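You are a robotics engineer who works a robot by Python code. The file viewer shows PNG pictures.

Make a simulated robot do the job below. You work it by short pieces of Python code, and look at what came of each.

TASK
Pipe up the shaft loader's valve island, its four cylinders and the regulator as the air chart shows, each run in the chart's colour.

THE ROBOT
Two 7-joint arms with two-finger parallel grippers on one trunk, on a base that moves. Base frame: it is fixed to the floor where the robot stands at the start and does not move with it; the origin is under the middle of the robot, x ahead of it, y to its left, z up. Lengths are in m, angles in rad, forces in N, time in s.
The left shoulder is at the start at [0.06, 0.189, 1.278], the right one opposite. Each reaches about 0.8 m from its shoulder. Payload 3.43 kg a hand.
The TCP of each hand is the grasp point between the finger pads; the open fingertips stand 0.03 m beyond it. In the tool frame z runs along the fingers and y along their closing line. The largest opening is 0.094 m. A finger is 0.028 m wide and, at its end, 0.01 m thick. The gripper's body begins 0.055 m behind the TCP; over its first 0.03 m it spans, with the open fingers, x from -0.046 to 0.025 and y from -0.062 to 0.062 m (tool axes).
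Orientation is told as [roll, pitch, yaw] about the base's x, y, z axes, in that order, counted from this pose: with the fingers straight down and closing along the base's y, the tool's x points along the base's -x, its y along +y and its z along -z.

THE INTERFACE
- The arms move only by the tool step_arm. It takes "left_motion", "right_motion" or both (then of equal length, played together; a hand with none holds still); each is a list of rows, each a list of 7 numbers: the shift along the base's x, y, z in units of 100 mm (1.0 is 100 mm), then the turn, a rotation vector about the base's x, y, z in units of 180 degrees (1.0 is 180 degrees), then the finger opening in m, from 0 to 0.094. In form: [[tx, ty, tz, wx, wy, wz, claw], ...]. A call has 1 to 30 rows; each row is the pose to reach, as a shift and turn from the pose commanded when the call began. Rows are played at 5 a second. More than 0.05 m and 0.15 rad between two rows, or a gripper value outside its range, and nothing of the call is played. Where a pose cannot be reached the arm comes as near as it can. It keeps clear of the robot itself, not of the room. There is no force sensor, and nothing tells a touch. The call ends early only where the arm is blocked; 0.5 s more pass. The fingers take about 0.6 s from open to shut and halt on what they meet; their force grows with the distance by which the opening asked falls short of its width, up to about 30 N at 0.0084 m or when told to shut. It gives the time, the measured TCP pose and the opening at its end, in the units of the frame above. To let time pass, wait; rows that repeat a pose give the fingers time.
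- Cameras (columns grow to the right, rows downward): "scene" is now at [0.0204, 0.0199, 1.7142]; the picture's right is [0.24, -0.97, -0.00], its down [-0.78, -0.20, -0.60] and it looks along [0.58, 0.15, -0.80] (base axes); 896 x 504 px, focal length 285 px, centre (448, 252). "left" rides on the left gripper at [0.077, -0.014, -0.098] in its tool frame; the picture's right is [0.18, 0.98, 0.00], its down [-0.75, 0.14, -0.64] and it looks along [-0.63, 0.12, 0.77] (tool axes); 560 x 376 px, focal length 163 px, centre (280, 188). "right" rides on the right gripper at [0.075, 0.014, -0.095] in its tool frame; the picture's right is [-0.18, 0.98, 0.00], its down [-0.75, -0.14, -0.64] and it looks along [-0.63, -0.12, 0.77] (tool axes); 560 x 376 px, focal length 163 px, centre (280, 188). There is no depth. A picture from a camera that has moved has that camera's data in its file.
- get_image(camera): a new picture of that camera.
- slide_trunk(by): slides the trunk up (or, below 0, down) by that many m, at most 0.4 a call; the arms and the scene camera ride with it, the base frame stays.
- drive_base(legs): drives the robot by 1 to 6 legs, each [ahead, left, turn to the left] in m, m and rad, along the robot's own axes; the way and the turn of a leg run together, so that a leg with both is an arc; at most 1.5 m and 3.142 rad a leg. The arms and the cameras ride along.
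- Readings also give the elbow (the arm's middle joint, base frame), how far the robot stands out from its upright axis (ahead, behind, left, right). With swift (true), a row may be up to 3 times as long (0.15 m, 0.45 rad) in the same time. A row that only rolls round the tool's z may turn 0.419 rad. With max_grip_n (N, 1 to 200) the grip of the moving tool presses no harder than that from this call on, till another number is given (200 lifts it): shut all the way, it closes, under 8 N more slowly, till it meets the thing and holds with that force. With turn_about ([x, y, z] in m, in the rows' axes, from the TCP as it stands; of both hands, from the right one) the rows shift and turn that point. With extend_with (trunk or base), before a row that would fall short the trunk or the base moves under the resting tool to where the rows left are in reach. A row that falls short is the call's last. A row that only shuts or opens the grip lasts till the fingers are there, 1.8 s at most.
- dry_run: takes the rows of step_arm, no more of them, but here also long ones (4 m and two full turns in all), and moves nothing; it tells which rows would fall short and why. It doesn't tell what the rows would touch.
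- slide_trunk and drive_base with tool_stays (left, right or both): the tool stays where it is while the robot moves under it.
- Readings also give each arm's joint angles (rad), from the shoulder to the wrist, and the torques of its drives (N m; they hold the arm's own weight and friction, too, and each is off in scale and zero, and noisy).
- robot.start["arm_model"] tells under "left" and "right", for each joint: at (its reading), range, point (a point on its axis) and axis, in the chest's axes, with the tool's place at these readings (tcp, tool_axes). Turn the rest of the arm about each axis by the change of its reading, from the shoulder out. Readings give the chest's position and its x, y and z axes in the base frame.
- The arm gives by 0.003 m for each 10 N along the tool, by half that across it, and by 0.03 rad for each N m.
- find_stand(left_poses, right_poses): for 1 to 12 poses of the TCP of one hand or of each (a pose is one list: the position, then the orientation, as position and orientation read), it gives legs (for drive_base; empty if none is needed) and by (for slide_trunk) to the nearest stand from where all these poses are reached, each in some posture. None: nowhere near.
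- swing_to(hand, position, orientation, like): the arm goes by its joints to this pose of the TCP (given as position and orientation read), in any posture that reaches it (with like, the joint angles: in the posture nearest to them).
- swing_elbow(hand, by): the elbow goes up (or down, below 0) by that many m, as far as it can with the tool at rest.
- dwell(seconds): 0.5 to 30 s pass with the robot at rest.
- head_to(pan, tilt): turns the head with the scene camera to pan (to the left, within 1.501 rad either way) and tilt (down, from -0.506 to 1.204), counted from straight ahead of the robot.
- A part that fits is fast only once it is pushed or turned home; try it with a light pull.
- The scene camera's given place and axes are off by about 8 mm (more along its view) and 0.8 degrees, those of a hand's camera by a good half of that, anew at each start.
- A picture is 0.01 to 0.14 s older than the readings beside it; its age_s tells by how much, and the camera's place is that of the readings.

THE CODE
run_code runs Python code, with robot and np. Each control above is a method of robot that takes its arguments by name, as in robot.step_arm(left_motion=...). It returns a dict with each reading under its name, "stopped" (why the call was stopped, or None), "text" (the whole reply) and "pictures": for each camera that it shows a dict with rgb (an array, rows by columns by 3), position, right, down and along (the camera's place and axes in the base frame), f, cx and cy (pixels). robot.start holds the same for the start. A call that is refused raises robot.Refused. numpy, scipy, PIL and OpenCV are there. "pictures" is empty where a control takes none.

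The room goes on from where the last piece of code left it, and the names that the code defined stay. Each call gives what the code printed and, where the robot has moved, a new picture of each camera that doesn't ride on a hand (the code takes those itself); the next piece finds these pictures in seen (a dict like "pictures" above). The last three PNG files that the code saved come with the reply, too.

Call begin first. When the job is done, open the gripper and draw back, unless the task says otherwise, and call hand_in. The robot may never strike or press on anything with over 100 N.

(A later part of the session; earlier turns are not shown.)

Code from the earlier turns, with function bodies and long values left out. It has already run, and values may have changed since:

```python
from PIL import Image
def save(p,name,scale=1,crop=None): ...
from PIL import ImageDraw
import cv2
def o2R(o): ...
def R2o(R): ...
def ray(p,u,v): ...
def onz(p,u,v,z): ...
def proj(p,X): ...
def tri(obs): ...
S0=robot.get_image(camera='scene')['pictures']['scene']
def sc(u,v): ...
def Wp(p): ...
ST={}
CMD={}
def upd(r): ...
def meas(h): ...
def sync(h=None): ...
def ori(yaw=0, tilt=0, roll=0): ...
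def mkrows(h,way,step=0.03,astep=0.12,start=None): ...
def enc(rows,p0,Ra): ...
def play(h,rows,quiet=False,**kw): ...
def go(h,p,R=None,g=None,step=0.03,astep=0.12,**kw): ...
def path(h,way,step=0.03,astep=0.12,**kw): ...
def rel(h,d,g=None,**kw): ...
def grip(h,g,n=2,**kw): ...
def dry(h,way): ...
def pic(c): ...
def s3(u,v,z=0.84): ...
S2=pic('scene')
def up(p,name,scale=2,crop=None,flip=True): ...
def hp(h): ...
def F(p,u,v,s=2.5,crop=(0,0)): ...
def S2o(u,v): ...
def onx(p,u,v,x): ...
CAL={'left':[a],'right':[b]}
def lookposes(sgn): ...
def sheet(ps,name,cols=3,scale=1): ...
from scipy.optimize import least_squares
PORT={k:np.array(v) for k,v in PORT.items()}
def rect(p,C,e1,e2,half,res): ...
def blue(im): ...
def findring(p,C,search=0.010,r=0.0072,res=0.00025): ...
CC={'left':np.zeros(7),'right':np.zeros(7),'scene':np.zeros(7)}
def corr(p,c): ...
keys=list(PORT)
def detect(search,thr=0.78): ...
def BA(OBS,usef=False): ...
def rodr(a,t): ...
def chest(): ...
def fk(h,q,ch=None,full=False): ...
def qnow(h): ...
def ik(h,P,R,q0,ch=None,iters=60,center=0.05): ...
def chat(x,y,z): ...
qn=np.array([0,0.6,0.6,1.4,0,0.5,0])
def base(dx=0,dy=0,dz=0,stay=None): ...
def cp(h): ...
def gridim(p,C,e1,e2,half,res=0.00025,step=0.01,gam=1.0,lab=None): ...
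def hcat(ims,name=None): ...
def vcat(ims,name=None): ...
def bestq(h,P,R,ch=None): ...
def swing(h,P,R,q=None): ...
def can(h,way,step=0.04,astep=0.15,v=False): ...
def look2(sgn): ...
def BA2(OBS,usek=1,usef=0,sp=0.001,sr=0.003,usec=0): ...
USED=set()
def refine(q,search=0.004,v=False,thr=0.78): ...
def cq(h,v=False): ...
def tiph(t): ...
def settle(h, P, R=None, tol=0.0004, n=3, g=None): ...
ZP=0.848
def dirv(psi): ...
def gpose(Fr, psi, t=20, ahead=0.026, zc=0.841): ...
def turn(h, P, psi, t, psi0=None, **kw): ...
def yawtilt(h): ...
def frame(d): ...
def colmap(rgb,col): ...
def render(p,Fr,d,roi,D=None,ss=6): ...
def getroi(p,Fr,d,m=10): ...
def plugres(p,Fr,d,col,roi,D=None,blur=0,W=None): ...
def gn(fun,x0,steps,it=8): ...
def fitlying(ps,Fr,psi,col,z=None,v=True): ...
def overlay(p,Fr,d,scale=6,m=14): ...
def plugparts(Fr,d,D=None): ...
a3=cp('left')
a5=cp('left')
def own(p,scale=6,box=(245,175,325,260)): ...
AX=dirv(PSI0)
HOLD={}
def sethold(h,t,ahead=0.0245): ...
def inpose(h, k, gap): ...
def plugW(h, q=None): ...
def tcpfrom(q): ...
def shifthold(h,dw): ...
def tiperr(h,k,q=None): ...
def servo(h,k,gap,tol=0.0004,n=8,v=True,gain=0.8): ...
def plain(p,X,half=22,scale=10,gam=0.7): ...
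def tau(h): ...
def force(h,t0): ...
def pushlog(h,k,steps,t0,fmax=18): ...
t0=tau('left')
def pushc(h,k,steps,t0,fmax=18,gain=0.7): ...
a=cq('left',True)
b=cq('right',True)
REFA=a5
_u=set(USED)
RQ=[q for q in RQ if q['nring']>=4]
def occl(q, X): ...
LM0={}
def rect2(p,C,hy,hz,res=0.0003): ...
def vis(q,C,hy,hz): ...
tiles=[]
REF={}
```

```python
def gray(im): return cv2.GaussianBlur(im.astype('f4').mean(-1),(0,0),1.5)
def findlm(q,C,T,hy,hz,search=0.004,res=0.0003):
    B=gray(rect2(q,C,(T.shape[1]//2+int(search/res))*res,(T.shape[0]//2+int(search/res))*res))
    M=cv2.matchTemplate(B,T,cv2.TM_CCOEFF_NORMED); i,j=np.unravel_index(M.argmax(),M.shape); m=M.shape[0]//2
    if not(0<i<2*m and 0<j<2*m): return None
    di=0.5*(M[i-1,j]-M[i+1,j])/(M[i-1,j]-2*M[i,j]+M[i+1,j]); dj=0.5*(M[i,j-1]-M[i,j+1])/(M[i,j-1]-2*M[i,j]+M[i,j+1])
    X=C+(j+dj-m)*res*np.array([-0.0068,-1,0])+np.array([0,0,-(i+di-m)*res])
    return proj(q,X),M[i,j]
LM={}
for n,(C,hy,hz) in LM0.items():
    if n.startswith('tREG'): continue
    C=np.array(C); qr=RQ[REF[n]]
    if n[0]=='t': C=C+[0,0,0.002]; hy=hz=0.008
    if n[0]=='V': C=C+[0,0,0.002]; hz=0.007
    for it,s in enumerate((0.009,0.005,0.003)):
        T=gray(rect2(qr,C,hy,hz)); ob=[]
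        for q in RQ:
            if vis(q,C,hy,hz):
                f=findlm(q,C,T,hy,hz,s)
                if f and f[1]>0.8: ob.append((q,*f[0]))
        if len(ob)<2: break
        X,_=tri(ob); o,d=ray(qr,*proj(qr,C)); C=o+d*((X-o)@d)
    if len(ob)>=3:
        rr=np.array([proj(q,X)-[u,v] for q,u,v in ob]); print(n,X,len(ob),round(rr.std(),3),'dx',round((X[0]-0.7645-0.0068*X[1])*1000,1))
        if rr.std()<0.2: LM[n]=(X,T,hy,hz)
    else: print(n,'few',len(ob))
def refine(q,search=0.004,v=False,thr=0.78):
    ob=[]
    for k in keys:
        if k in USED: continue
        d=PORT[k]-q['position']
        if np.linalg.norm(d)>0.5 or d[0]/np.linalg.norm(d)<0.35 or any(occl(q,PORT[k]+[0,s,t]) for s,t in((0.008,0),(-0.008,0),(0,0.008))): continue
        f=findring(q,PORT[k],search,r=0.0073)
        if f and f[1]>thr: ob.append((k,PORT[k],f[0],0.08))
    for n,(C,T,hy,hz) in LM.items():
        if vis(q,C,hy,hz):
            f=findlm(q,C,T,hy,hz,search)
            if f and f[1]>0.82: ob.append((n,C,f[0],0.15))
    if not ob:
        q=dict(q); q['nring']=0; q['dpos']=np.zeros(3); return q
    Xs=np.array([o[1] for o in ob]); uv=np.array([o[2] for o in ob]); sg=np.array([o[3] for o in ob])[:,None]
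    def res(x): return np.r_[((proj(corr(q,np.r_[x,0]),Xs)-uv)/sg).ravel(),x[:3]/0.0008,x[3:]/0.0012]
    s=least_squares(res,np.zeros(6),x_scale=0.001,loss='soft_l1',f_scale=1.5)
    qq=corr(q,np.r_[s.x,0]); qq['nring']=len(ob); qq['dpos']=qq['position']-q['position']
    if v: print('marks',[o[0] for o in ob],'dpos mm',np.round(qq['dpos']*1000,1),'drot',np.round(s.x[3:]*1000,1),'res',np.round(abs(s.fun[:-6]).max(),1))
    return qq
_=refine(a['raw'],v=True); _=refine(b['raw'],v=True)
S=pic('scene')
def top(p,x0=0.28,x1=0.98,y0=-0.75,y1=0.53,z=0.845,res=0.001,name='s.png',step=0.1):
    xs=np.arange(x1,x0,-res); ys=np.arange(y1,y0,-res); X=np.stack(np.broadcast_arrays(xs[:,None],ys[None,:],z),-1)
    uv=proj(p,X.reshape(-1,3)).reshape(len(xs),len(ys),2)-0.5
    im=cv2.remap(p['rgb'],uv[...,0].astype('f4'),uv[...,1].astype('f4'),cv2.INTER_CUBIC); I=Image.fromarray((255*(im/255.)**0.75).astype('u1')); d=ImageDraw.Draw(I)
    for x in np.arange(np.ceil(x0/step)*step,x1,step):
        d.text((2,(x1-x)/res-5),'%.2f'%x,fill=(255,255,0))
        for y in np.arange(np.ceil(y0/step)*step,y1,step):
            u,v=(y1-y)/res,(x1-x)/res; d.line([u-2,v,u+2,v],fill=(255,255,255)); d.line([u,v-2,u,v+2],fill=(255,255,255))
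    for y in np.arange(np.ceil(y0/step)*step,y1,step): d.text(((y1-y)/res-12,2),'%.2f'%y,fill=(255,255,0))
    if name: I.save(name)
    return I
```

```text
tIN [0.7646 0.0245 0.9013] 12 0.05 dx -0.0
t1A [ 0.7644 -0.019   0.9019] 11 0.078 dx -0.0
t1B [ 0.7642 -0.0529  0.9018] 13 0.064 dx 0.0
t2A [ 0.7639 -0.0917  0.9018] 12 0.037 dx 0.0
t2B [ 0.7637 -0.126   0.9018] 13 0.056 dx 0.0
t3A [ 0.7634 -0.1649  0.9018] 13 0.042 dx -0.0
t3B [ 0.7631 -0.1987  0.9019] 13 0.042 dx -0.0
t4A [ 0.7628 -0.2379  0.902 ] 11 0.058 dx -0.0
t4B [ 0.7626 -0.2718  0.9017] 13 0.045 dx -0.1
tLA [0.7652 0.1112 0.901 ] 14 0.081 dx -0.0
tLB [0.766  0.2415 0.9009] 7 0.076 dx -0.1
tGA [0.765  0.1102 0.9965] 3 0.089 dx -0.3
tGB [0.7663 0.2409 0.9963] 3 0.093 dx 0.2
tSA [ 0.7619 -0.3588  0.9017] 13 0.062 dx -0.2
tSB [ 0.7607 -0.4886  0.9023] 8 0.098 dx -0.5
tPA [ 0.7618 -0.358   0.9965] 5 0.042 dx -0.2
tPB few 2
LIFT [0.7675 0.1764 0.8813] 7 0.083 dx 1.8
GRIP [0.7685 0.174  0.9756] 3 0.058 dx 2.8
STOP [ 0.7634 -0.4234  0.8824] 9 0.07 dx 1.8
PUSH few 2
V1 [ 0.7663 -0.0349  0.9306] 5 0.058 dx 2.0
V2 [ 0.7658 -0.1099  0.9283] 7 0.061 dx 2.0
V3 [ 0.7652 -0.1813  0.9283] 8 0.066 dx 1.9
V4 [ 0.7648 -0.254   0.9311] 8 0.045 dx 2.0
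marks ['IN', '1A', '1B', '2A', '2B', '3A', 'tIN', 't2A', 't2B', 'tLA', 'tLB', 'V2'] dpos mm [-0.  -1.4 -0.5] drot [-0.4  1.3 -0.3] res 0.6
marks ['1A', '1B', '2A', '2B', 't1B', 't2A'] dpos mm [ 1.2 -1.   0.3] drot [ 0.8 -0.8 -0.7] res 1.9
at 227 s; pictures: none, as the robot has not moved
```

```python
go('right',(0.52,-0.56,1.06),ori(0,10)); go('left',(0.52,0.34,1.06),ori(0,10),0.03)
S=pic('scene')
def S2px(u,v): return np.array([230+u/3,90+v/3])
cs=[(S2,PORT[k],S2px(*uv)) for k,uv in {'IN':(532,398),'4B':(791,398),'LA':(455,398),'LB':(342,398),'GB':(310,347),'SA':(868,400),'SB':(982,400),'PB':(1013,349),'GA':(435,345),'PA':(887,348),'REG':(762,337)}.items()]
for Fr,psi,uv in (((0.461,0.0393),144,(451,968)),((0.4403,-0.0002),146,(503,981)),((0.4633,-0.1237),97,(640,923)),((0.422,-0.1322),96.5,(660,965))):
    cs.append((Wp(S0),np.r_[Fr,ZP]+0.010*dirv(psi),np.array([300+uv[0]/4,70+uv[1]/4])))
s=least_squares(lambda x: np.r_[np.concatenate([(proj(corr(p,np.r_[x,0]),X)-uv)/0.4 for p,X,uv in cs]),x[:3]/0.012,x[3:]/0.015],np.zeros(6),x_scale=0.001)
print(s.x,np.round(s.fun*0.4,1)); CC['scene']=np.r_[s.x,0]
def scene(): return corr(pic('scene'),CC['scene'])
top(scene())
```

```text
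right at [ 0.5194 -0.5615  1.06  ] err mm [-0.6 -1.5  0. ] ang 0.0078 gap 0.0941
left at [0.5203 0.3404 1.058 ] err mm [ 0.3  0.4 -2. ] ang 0.004 gap 0.0307
[-0.0083 -0.0016  0.0014  0.0052  0.0131  0.0092] [ 0.  -0.1  0.3 -0.   0.2 -0.  -0.3 -0.   0.6  0.1  0.  -0.6 -0.2 -0.6 -0.1 -0.2  0.7  0.8  0.7  0.1 -0.  -0.3 -0.2  0.1 -0.2  0.4 -0.9  0.2 -0.6  0.3 -0.3
 -0.1  0.   0.1  0.3  0.2]
at 232 s; pictures: scene, s.png
```

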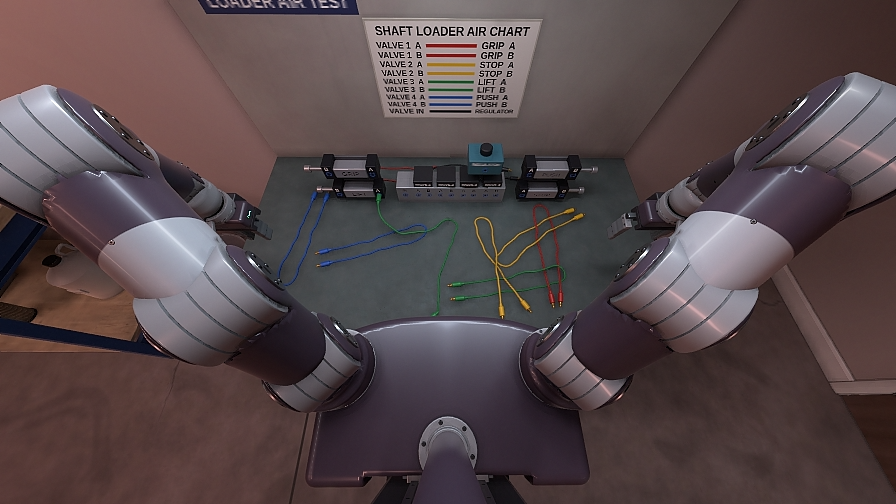

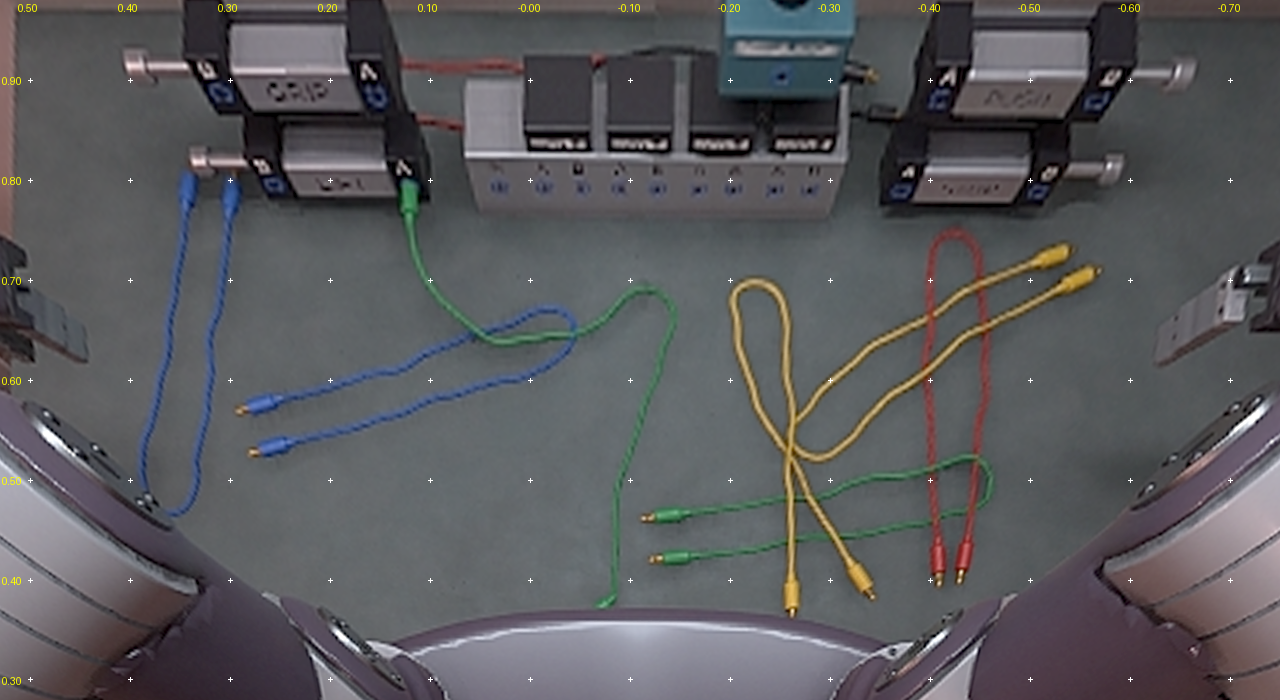

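```python
base(-0.07)
top(scene())
for h in ('left','right'):
  for psi in (120,150):
    P,R=gpose((0.36,-0.05),psi)
    for q7 in (-2.5,2.5):
        q0=qn.copy(); q0[6]=q7; q,e,mg=ik(h,P,R,q0); print(h,psi,np.round(q,2),round(e,3),round(mg,2))
```

```text
chest [ 0.0874 -0.1126  1.2036]
left 120 [-0.69  1.24 -0.39  2.31 -0.49  0.32 -3.  ] 0.016 0.0
left 120 [-0.68  0.59  0.83  1.53 -0.25  0.53  3.  ] 0.0 0.0
left 150 [-0.56  1.15 -0.21  2.15 -0.09  0.4  -3.  ] 0.016 0.0
left 150 [-0.5   1.15 -0.21  2.15  0.1   0.4   3.  ] 0.016 0.0
right 120 [-0.57  0.33  1.24  1.32  1.    0.42 -2.48] 0.0 0.42
right 120 [-0.57  1.01  0.02  2.15  1.75  0.35  3.  ] 0.0 0.0
right 150 [-0.6   0.58  0.91  1.36  0.64  0.54 -2.61] 0.0 0.39
right 150 [-0.59  1.25 -0.37  2.26  1.26  0.34  3.  ] 0.026 0.0
at 234 s; pictures: scene, s.png
```

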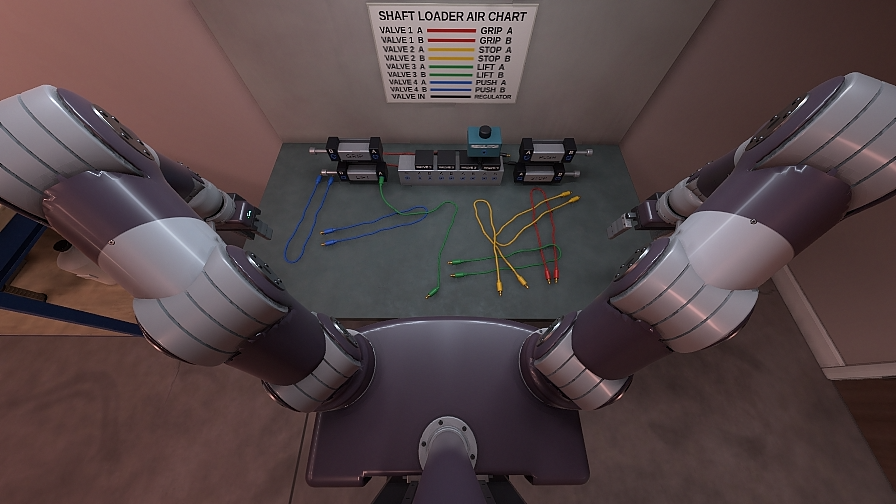

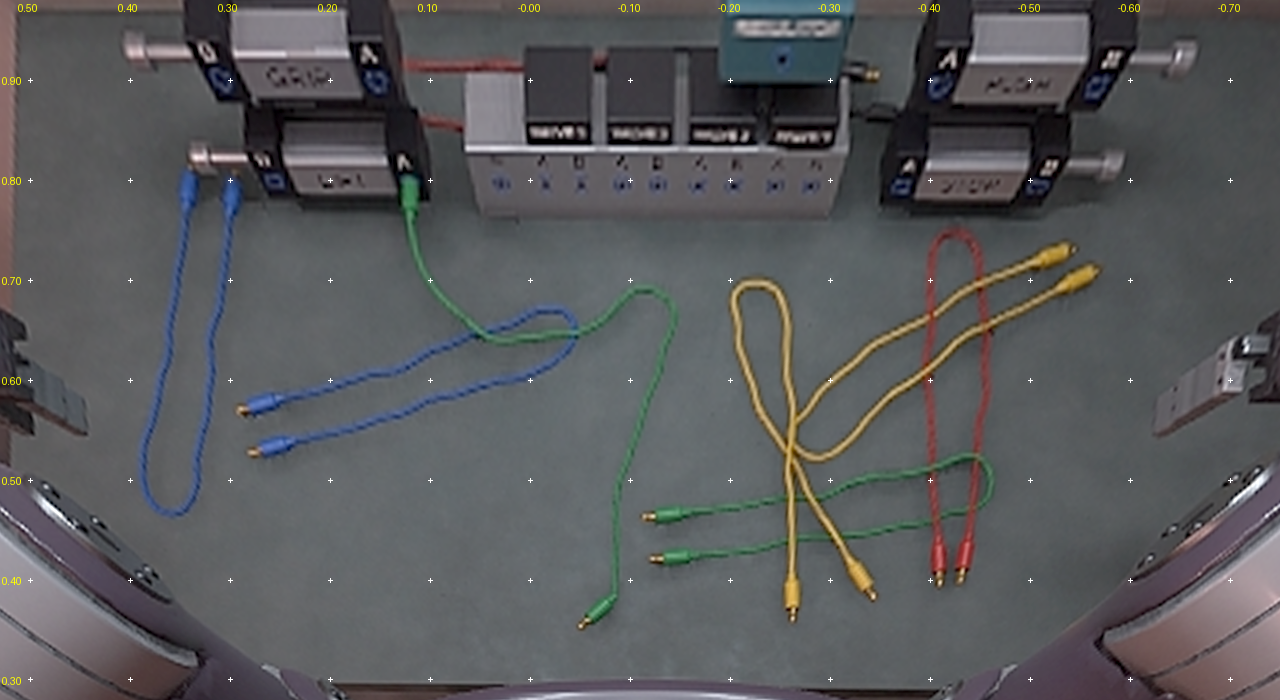

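```python
def moveto(h,P,psi,t,via=None,g=None,step=0.03,check=True):
    w=turn(h,P,psi,t)
    if g is not None: w=[(p,R,g) for p,R in w]
    if check and not can(h,w,v=True): raise RuntimeError('no reach')
    if not path(h,w,step=step,quiet=True): raise RuntimeError('stopped')
def aim(h,Fr,psi,col,t=20,ahead=0.0255,flip=0,g=0.03,hov=0.05,z=None):
    # hover and measure; psi unwrapped plug heading; hand yaw = psi+flip
    def gp(x):
        P,R=gpose(x[:2],x[2],t,ahead); return P,ori(x[2]+flip,t)
    x=np.r_[Fr[:2],psi]; P,R=gp(x)
    moveto(h,P+[0,0,hov],psi+flip,t,g=g)
    a=cp(h); x=fitlying([a],x[:2],x[2],col,z)
    return x,a
def grab(h,x,col,t=20,ahead=0.0255,flip=0,g=0.03,press=0.0008,z=None,refit=True):
    def gp(x):
        P,R=gpose(x[:2],x[2],t,ahead,zc=0.8403); return P,ori(x[2]+flip,t)
    P,R=gp(x)
    if not can(h,[(P+[0,0,0.018],R),(P,R)],v=True): raise RuntimeError('no reach')
    go(h,P+[0,0,0.018],R,g,step=0.02,quiet=True)
    a=cp(h); x2=fitlying([a],x[:2],x[2],col,z) if refit else x
    if np.linalg.norm(x2[:2]-x[:2])>0.004 or abs(x2[2]-x[2])>6: raise RuntimeError('fit moved')
    x=(x+x2)/2; P,R=gp(x)
    e=np.clip(meas(h)[0]-CMD[h][0],-0.003,0.003)*0.6
    go(h,P+[0,0,0.003]-e,R,g,step=0.01,quiet=True)
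    t0=tau(h)
    go(h,P-[0,0,press]-e*[1,1,0],R,g,step=0.01,quiet=True)
    for i in range(3):
        Fz=force(h,t0)[2]
        if Fz<-0.7 or meas(h)[0][2]<P[2]-0.0012: break
        rel(h,(0,0,-0.0007),quiet=True)
    a3=cp(h); zz=meas(h)[0][2]-P[2]
    grip(h,0.0,3,quiet=True); a4=cp(h)
    print('grab dz',round(zz*1000,1),'Fz',round(Fz,1),'gap',ST[h+'_finger_gap'])
    rel(h,(0,0,0.035),step=0.012,quiet=True); a5=cp(h); sethold(h,t)
    return a3,a4,a5
moveto('left',(0.45,0.05,0.97),-30,0)
x,a=aim('left',(0.362,-0.059),132,'green',t=0,ahead=0.013,flip=-180)
print(qnow('left')); hcat([overlay(a,np.r_[x[:2],ZP],dirv(x[2]),6,25)],'t.png')
```

```text
fit [  0.3577  -0.0598 134.142 ] rms 0.173
[-0.576  0.408  0.677  2.011 -0.003  0.044 -0.262]
at 239 s; pictures: scene, t.png
```

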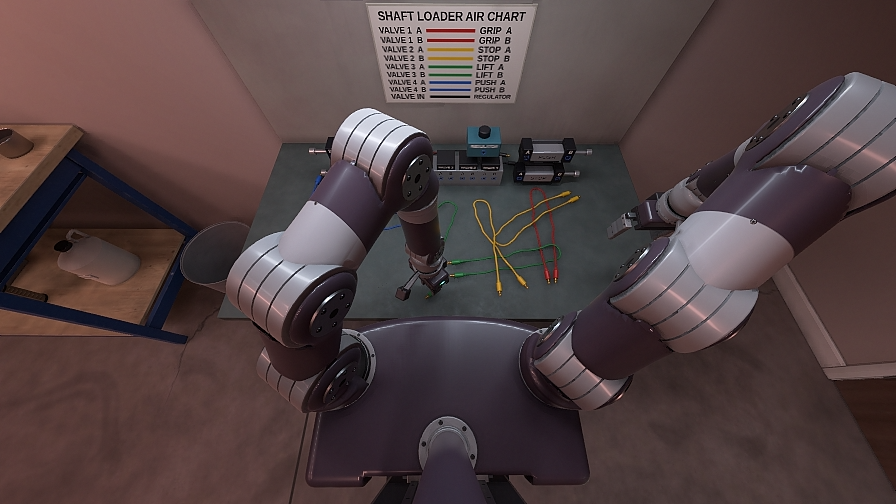

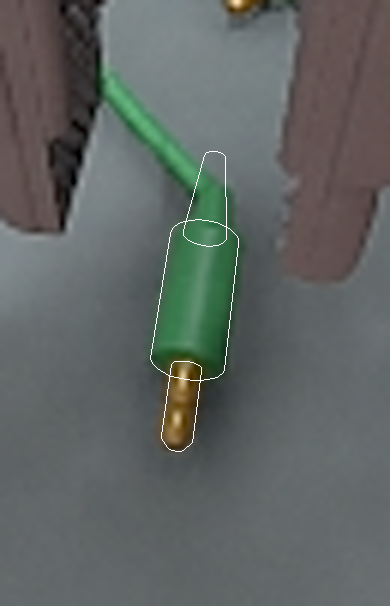

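```python
r3=grab('left',x,'green',t=0,ahead=0.013,flip=-180)
moveto('left',(0.42,-0.12,0.94),20,0,step=0.02)
moveto('left',(0.53,-0.15,0.93),125,0,step=0.02)
print(qnow('left'),meas('left')[0])
b=cp('right'); up(b,'r.png',2)
top(scene())
```

```text
fit [  0.3588  -0.0601 133.1348] rms 0.174
grab dz -1.8 Fz -3.6 gap 0.0127
[-0.538  0.771  0.417  1.381 -0.007  0.569  2.719] [ 0.5311 -0.1504  0.9291]
at 250 s; pictures: scene, r.png, s.png
```

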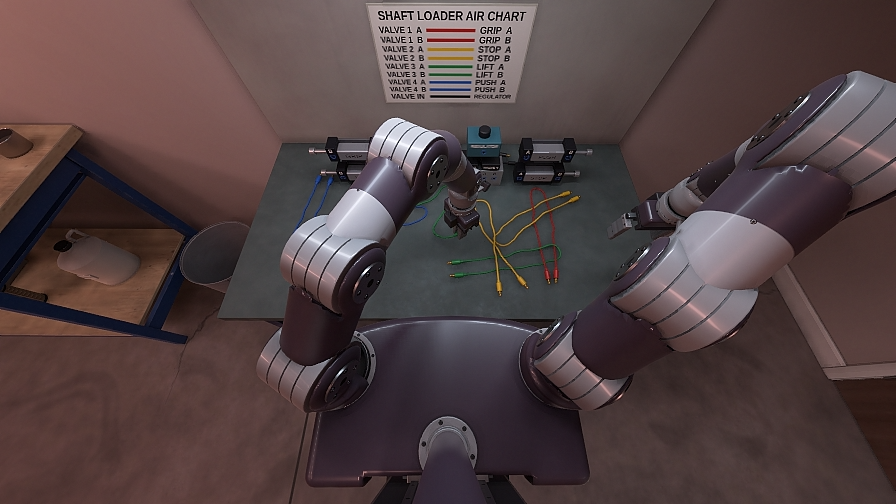

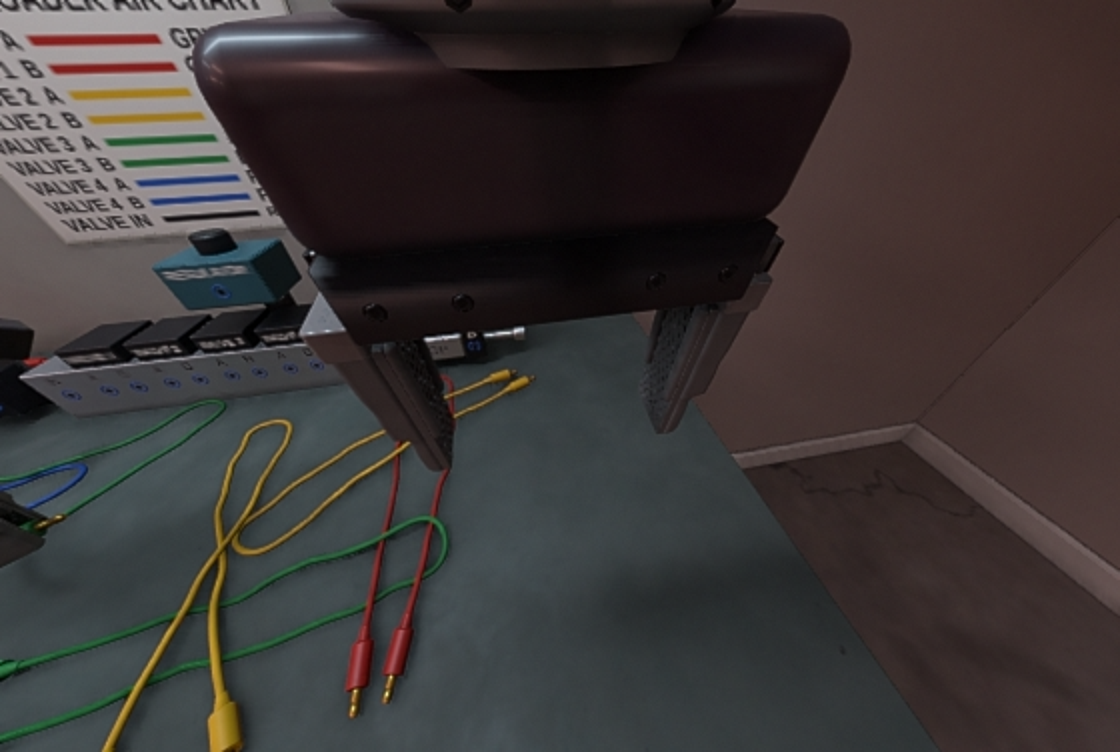

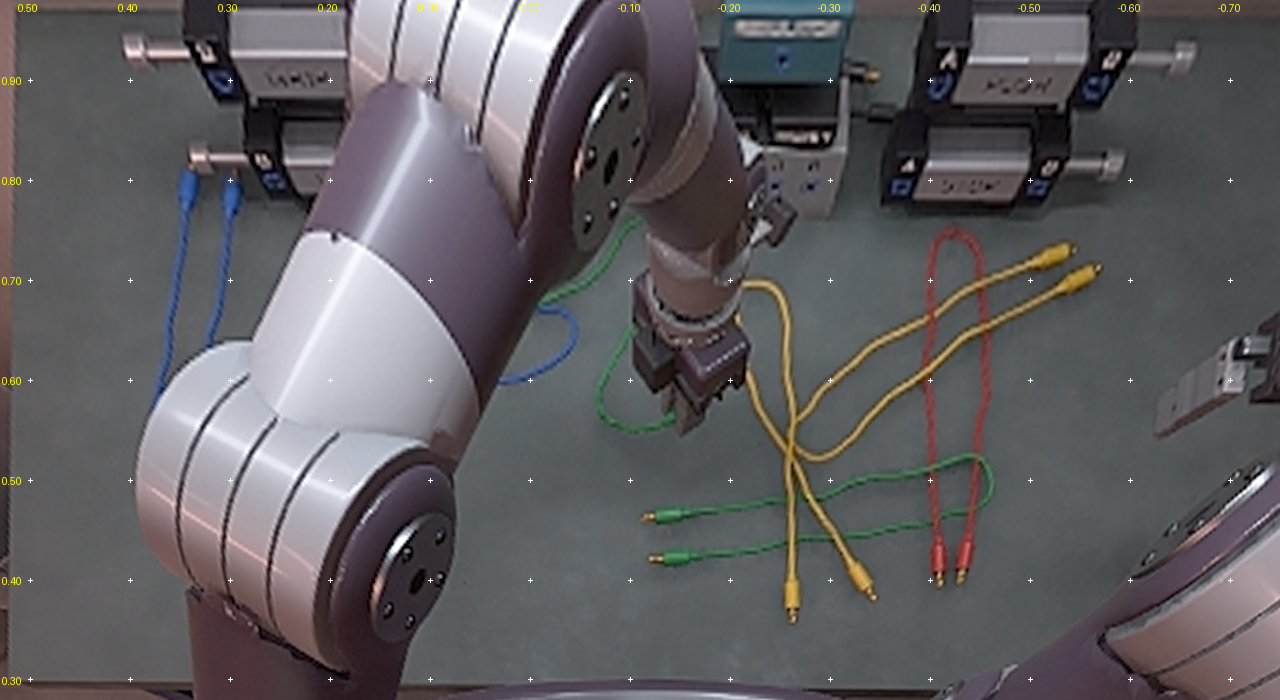

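```python
def lay(h,xy,psi,t=0,g=0.03,upz=0.07):
    moveto(h,(xy[0],xy[1],0.8403+tiph(t)+0.02),psi,t,step=0.02)
    go(h,(xy[0],xy[1],0.8403+tiph(t)+0.001),None,step=0.01,quiet=True)
    grip(h,g,3,quiet=True); rel(h,(0,0,upz),step=0.02,quiet=True)
lay('left',(0.52,-0.14),128)
moveto('left',(0.45,0.25,1.03),0,10)
top(scene())
```

```text
at 258 s; pictures: scene, s.png
```

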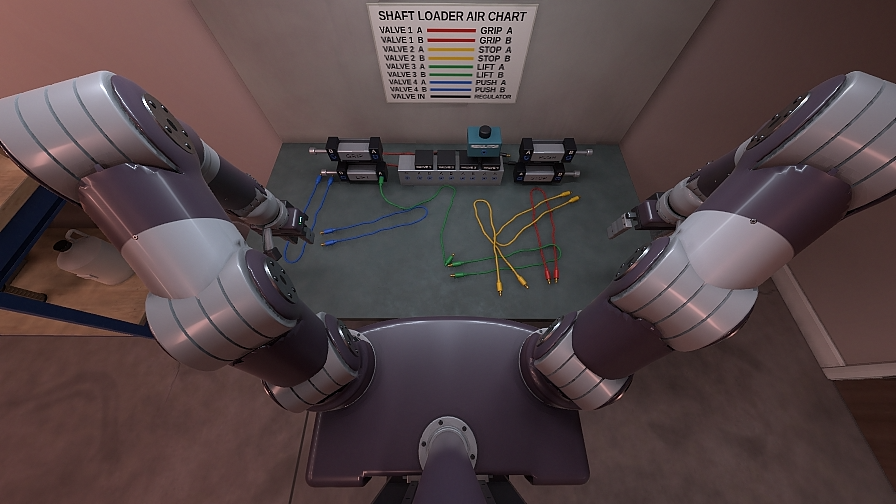

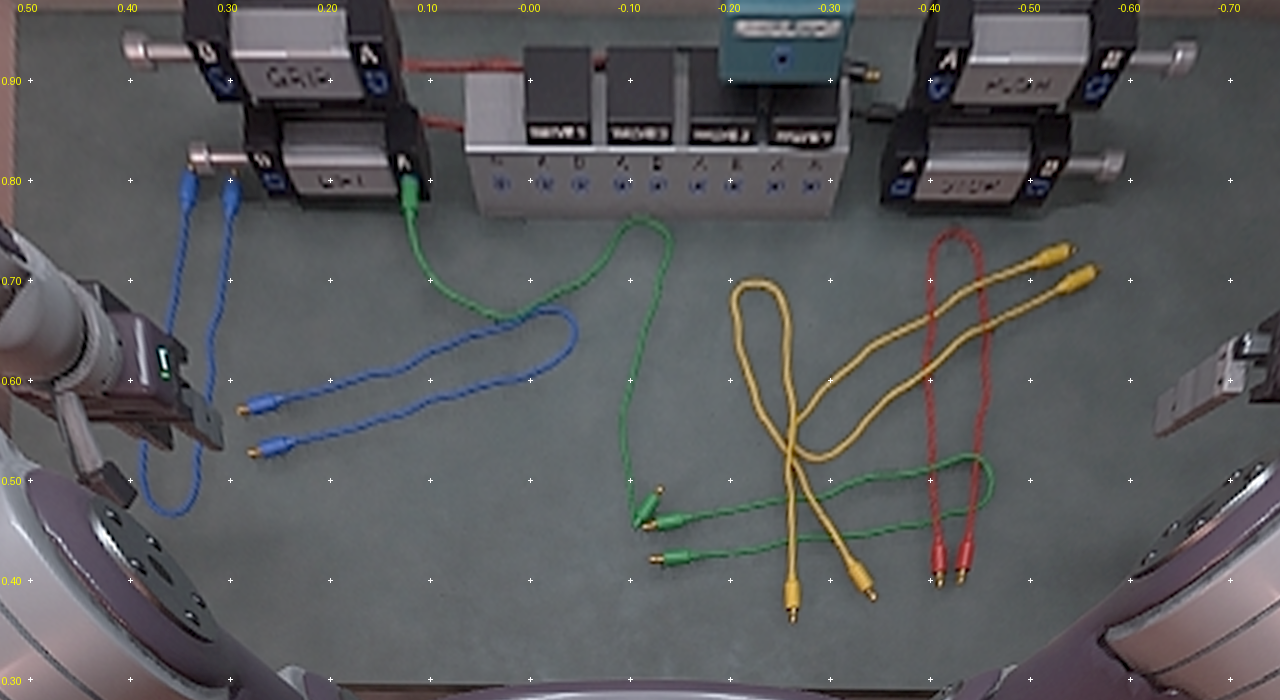

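```python
base(0.05)
moveto('left',(0.45,-0.05,0.97),80,10)
x,a=aim('left',(0.4222,-0.133),96.5,'green')
print(qnow('left'))
o=overlay(a,np.r_[x[:2],ZP],dirv(x[2]),5,35)
r3=grab('left',x,'green')
def relfit(p,x,col,t=20):
    # plug relative to the hand from the picture at touch-down
    x3=fitlying([p],x[:2],x[2],col,v=False); P,R=tcpfrom(p)
    zc=(P+R@[0.014,0,0.03])[2]; x3=fitlying([p],x3[:2],x3[2],col,z=zc+0.0078,v=False)
    d=dirv(x3[2]); v=np.r_[x3[:2],0]-P; yaw=np.degrees(np.arctan2(-R[0,1],R[1,1]))
    return v@d,v@R[:,1]-v[2]*R[2,1],(x3[2]-yaw+180)%360-180
print('rel',relfit(r3[0],x,'green'),'first',relfit(a3,np.array([0.461,0.038,144]),'green'))
hcat([o,own(r3[2]),own(REFA)],'t.png')
```

```text
chest [ 0.137  -0.1121  1.2032]
fit [ 0.4217 -0.1336 96.1332] rms 0.133
[-0.918  0.417  1.019  1.203 -0.25   0.824  2.8  ]
fit [ 0.4215 -0.1349 96.1491] rms 0.14
grab dz 0.4 Fz -0.7 gap 0.0128
rel (np.float64(0.023987662431099892), np.float64(0.0007350783544725801), np.float64(-0.11824292427087357)) first (np.float64(0.023342666481927562), np.float64(0.0015453972839836979), np.float64(-0.07018409793732872))
at 269 s; pictures: scene, t.png
```

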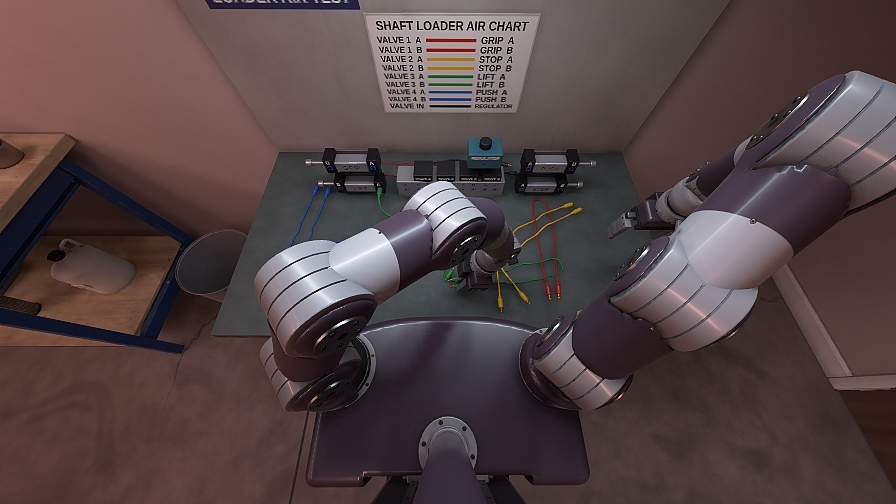

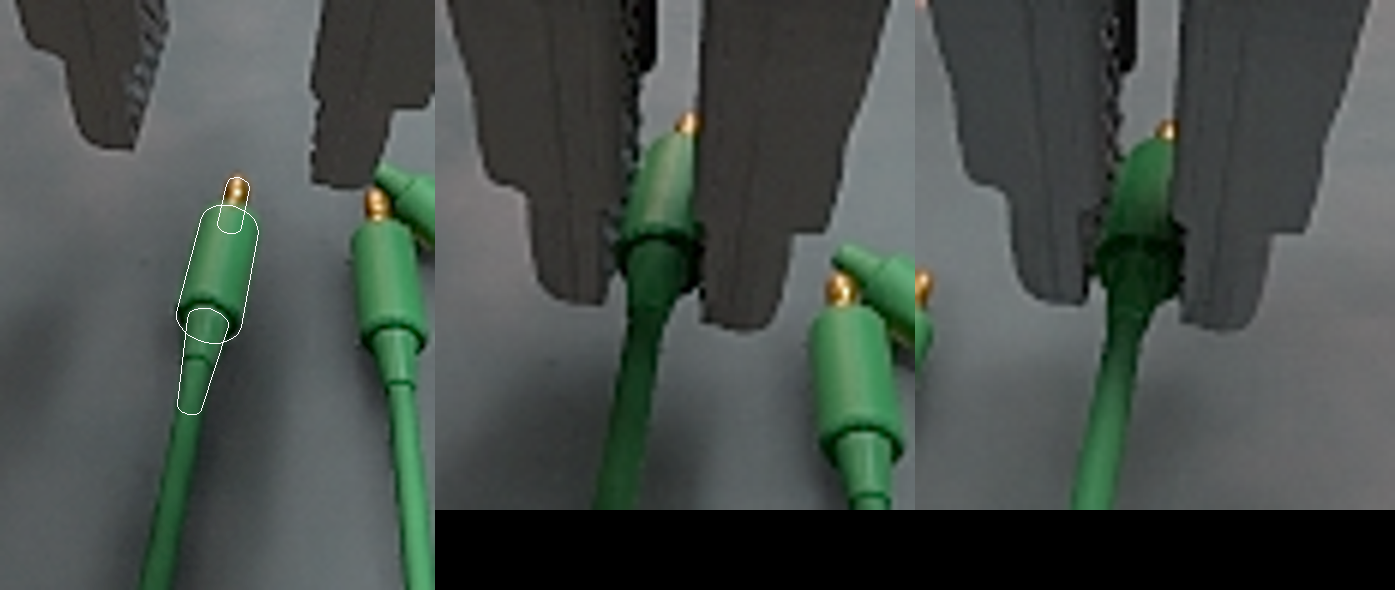

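```python
moveto('left',(0.43,0.05,0.93),90,15,step=0.02)
moveto('left',(0.52,0.22,0.95),45,12,step=0.02)
top(scene(),name='s1.png')
moveto('left',(0.66,0.24,0.93),0,15,step=0.02)
print(qnow('left'))
top(scene())
```

```text
[ 0.377  1.119 -0.248  1.784  0.398  0.264 -0.757]
at 276 s; pictures: scene, s1.png, s.png
```

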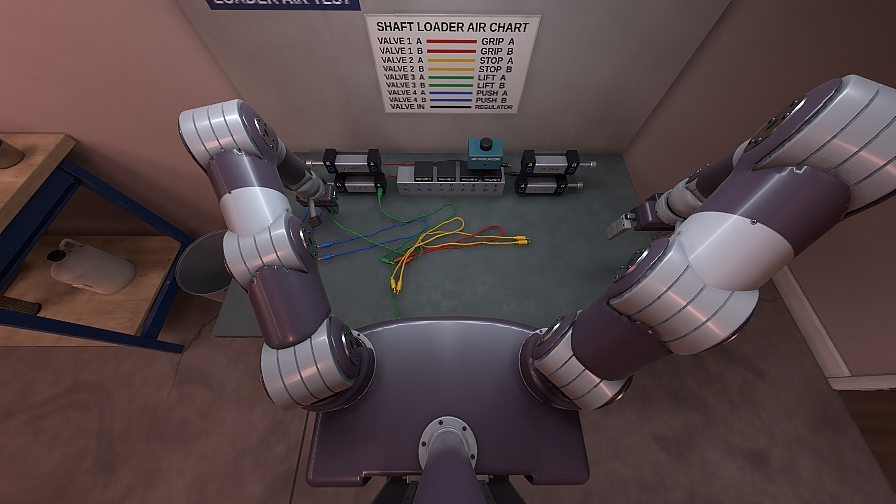

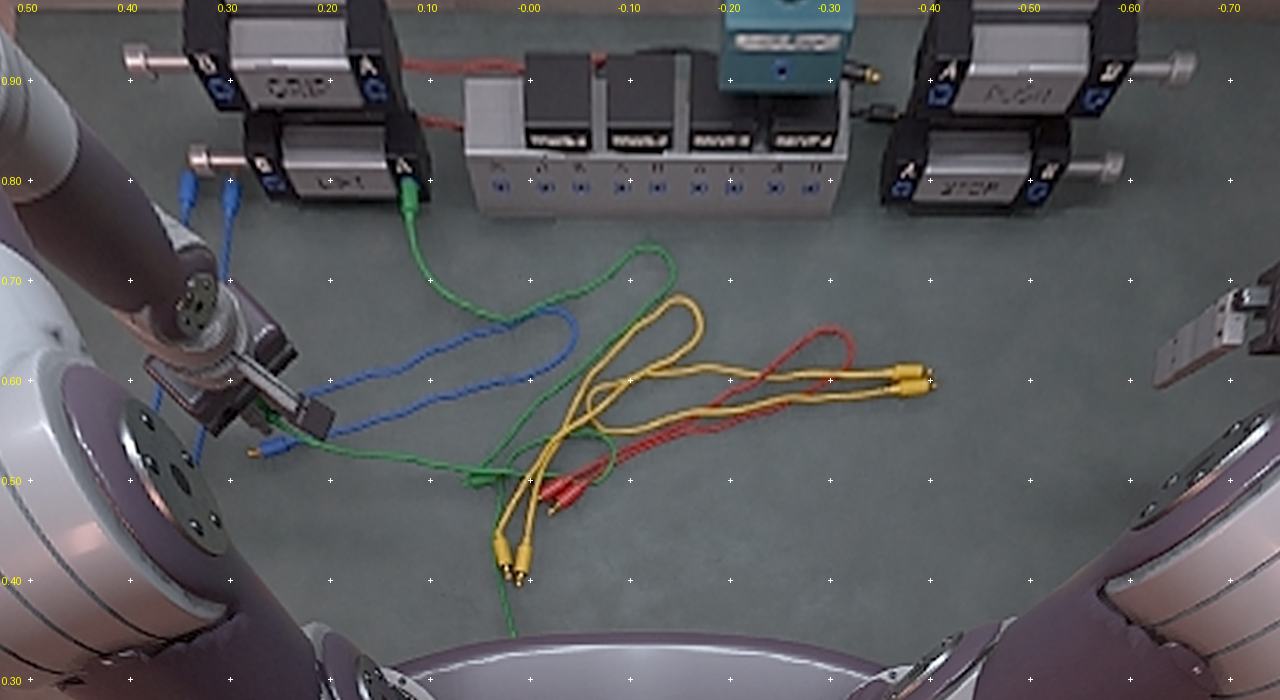

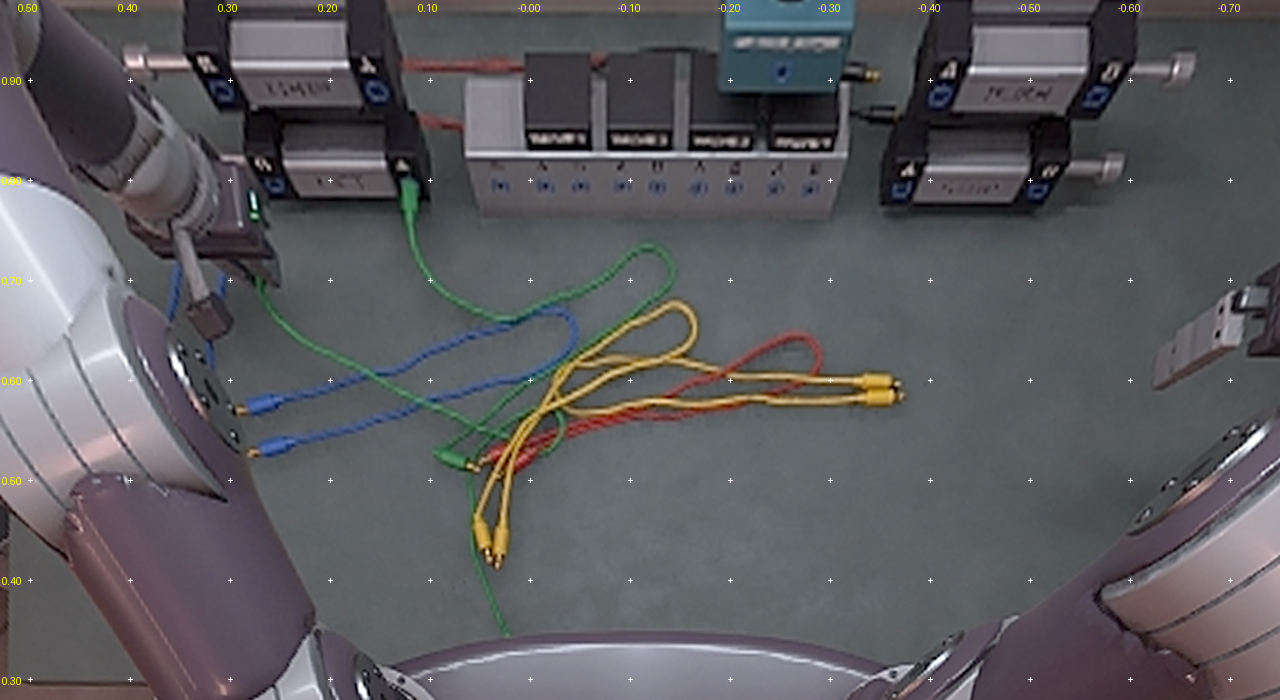

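```python
SEARCH=[(0,0),(0,0.8),(0,-0.8),(0,1.6),(0,-1.6),(0.8,0),(-0.8,0),(0.8,1),(-0.8,1),(0.8,-1),(-0.8,-1)]
def logp(tag,e,d,Fv): print('  ',tag,np.round(e*1000,2),'F',np.round(Fv,1))
def enter(h,k,search=SEARCH[:5],v=True,gap0=0.003):
    servo(h,k,gap0,tol=0.0005,n=5,v=False)
    t0=tau(h); rel(h,(0,0,0),quiet=True); t0=(t0+tau(h))/2
    e,d,q=tiperr(h,k); Fv=np.zeros(3); log=[]
    for oy,oz in search:
        tg=np.array([0,oy,oz])*0.001; near=0
        for i in range(12):
            er=e-tg; er[0]=0
            adv=0.0012 if Fv[0]<1.5 else (0.0006 if Fv[0]<3 else (0 if Fv[0]<4.5 else -0.001))
            rel(h,AX*adv-0.7*np.clip(er,-0.001,0.001),quiet=True,step=0.004)
            e,d,q=tiperr(h,k); Fv=force(h,t0); log.append((e,Fv))
            if v: logp('e',e,d,Fv)
            if e[0]>0.0042: return True,t0,log
            if Fv[0]>2.5:
                near+=1 if np.linalg.norm((e-tg)[1:])<0.0004 else 0.34
                if near>=2: break
        rel(h,-AX*0.003,quiet=True); e,d,q=tiperr(h,k); Fv=force(h,t0)
    rel(h,-AX*0.005,quiet=True)
    return False,t0,log
def seat(h,k,t0,v=True,fmax=19):
    # relieve side load, push home, unload, light pull
    Fv=force(h,t0); e,d,q=tiperr(h,k); e0=e.copy(); log=[]
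    for i in range(20):
        side=-np.clip(Fv*[0,1,0.5],-2,2)*0.0002
        rel(h,AX*0.002+side,quiet=True,step=0.004); ep=e
        e,d,q=tiperr(h,k); Fv=force(h,t0); log.append((e[0]*1000,Fv[0]))
        if Fv[0]>fmax or (Fv[0]>16 and e[0]>0.012 and e[0]-ep[0]<0.0005 and log[-2][1]>13): break
    print('  push',' '.join('%.1f/%.0f'%x for x in log))
    dmax=e[0]; log=[]
    for i in range(10):
        rel(h,-AX*min(0.005,max(0.001,(Fv[0]+4)*0.0005)),quiet=True,step=0.004); e,d,q=tiperr(h,k); Fv=force(h,t0); log.append((e[0]*1000,Fv[0]))
        if Fv[0]<-3 or e[0]<dmax-0.001: break
    print('  pull',' '.join('%.1f/%.0f'%x for x in log),'hole at',np.round(e[1:]*1000,2))
    rel(h,-AX*Fv[0]*0.0006,quiet=True)
    return dmax,e
def release(h,k,g=0.023):
    grip(h,g,3,quiet=True); USED.add(k)
    rel(h,(-0.008,0,0.025),step=0.01,quiet=True); rel(h,(-0.02,0,0.015),step=0.02,quiet=True)
    q=cq(h); return overlay(q,PORT[k],AX,7,18)
def approach(h,k):
    P,R=inpose(h,k,0.010)
    w=[(P-AX*0.025+[0,0,0.005],R),(P,R)]
    if not can(h,w+[(P+AX*0.035,R)],v=True): raise RuntimeError('no reach')
    path(h,w,step=0.02,quiet=True); print('q',qnow(h),'tip',np.round(tiperr(h,k)[0]*1000,1))
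HOLD0=dict(HOLD)
def shiftn(h,dw):
    f,d,t=HOLD[h]; HOLD[h]=(f+ori(0,t).T@np.array(dw),d,t)
shiftn('left',(0.002,0.0002,0.0002))
approach('left','LB')
ok,t0,log=enter('left','LB')
print(ok); a=cq('left',True); hcat([own(a)],'t.png')
```

```text
q [ 0.346  1.264 -0.257  1.569  0.478  0.265 -0.803] tip [-11.4  -0.2   0.4]
few rings
   e [-1.47  0.3  -1.09] F [ 0.4 -0.1 -0.2]
   e [-0.5  -0.36  0.19] F [ 0.4 -0.4  0.3]
   e [-0.97 -0.51 -0.65] F [ 0.6 -0.1 -0.4]
   e [1.47 0.42 0.48] F [ 0.5 -0.2 -0.1]
   e [2.28 0.21 0.76] F [-0.6 -0.1  1.1]
   e [3.53 0.01 0.41] F [ 1.4 -0.8  0.5]
   e [4.08 0.06 0.64] F [ 2.5 -0.9 -1.3]
   e [4.62 0.06 0.59] F [ 3.8 -0.5 -4. ]
True
marks ['IN', 'LIFT'] dpos mm [ 1.  -0.5 -0.2] drot [-0.1  0.3 -0.4] res 0.3
at 283 s; pictures: scene, t.png
```

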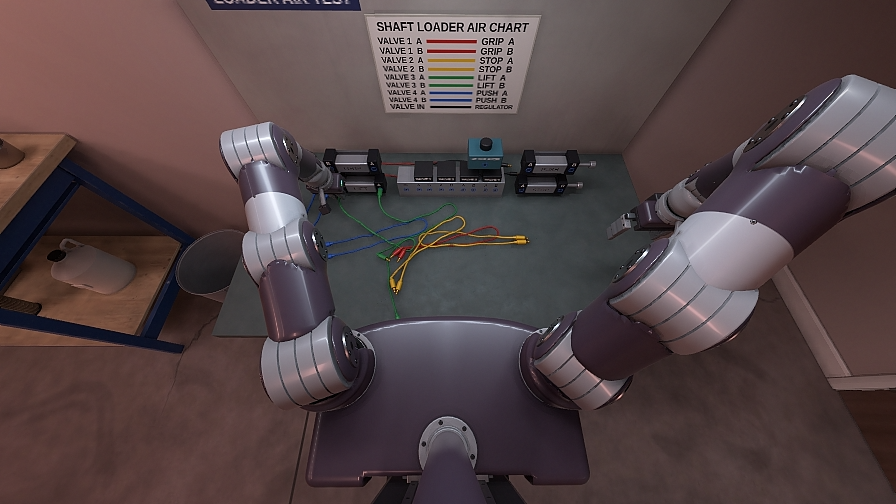

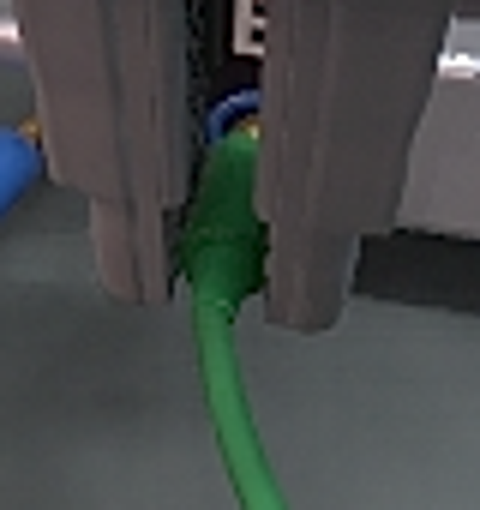

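```python
rel('left',(0,0,0.0008),quiet=True)
dm,e=seat('left','LB',t0)
if dm>0.0125 and e[0]>dm-0.001:
    o=release('left','LB'); o.save('t.png')
```

```text
push 4.6/4 7.8/4 7.9/5 9.5/8 10.2/11 13.5/9 14.3/11 14.4/14 14.2/17
  pull 14.3/9 14.4/-2 14.4/-6 hole at [0.13 0.52]
at 295 s; pictures: scene, t.png
```

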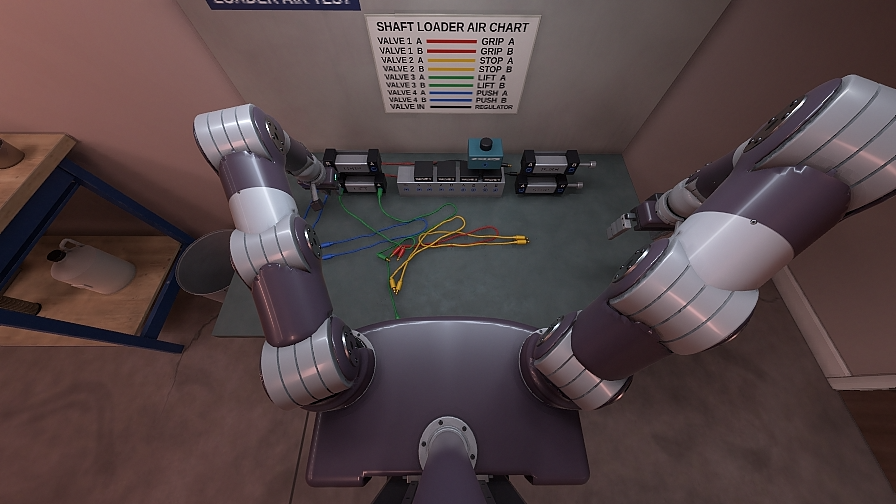

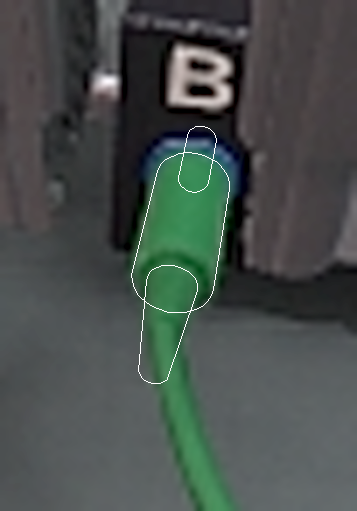

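```python
moveto('left',(0.56,0.1,0.97),-20,0,g=0.094)
moveto('left',(0.52,-0.06,0.93),-90,0)
a=cp('left'); top(a,0.28,0.72,-0.22,0.2,0.848,0.0004,'t.png',0.05); up(a,'l.png',2.5,(0,130,560,376))
```

```text
at 300 s; pictures: scene, t.png, l.png
```

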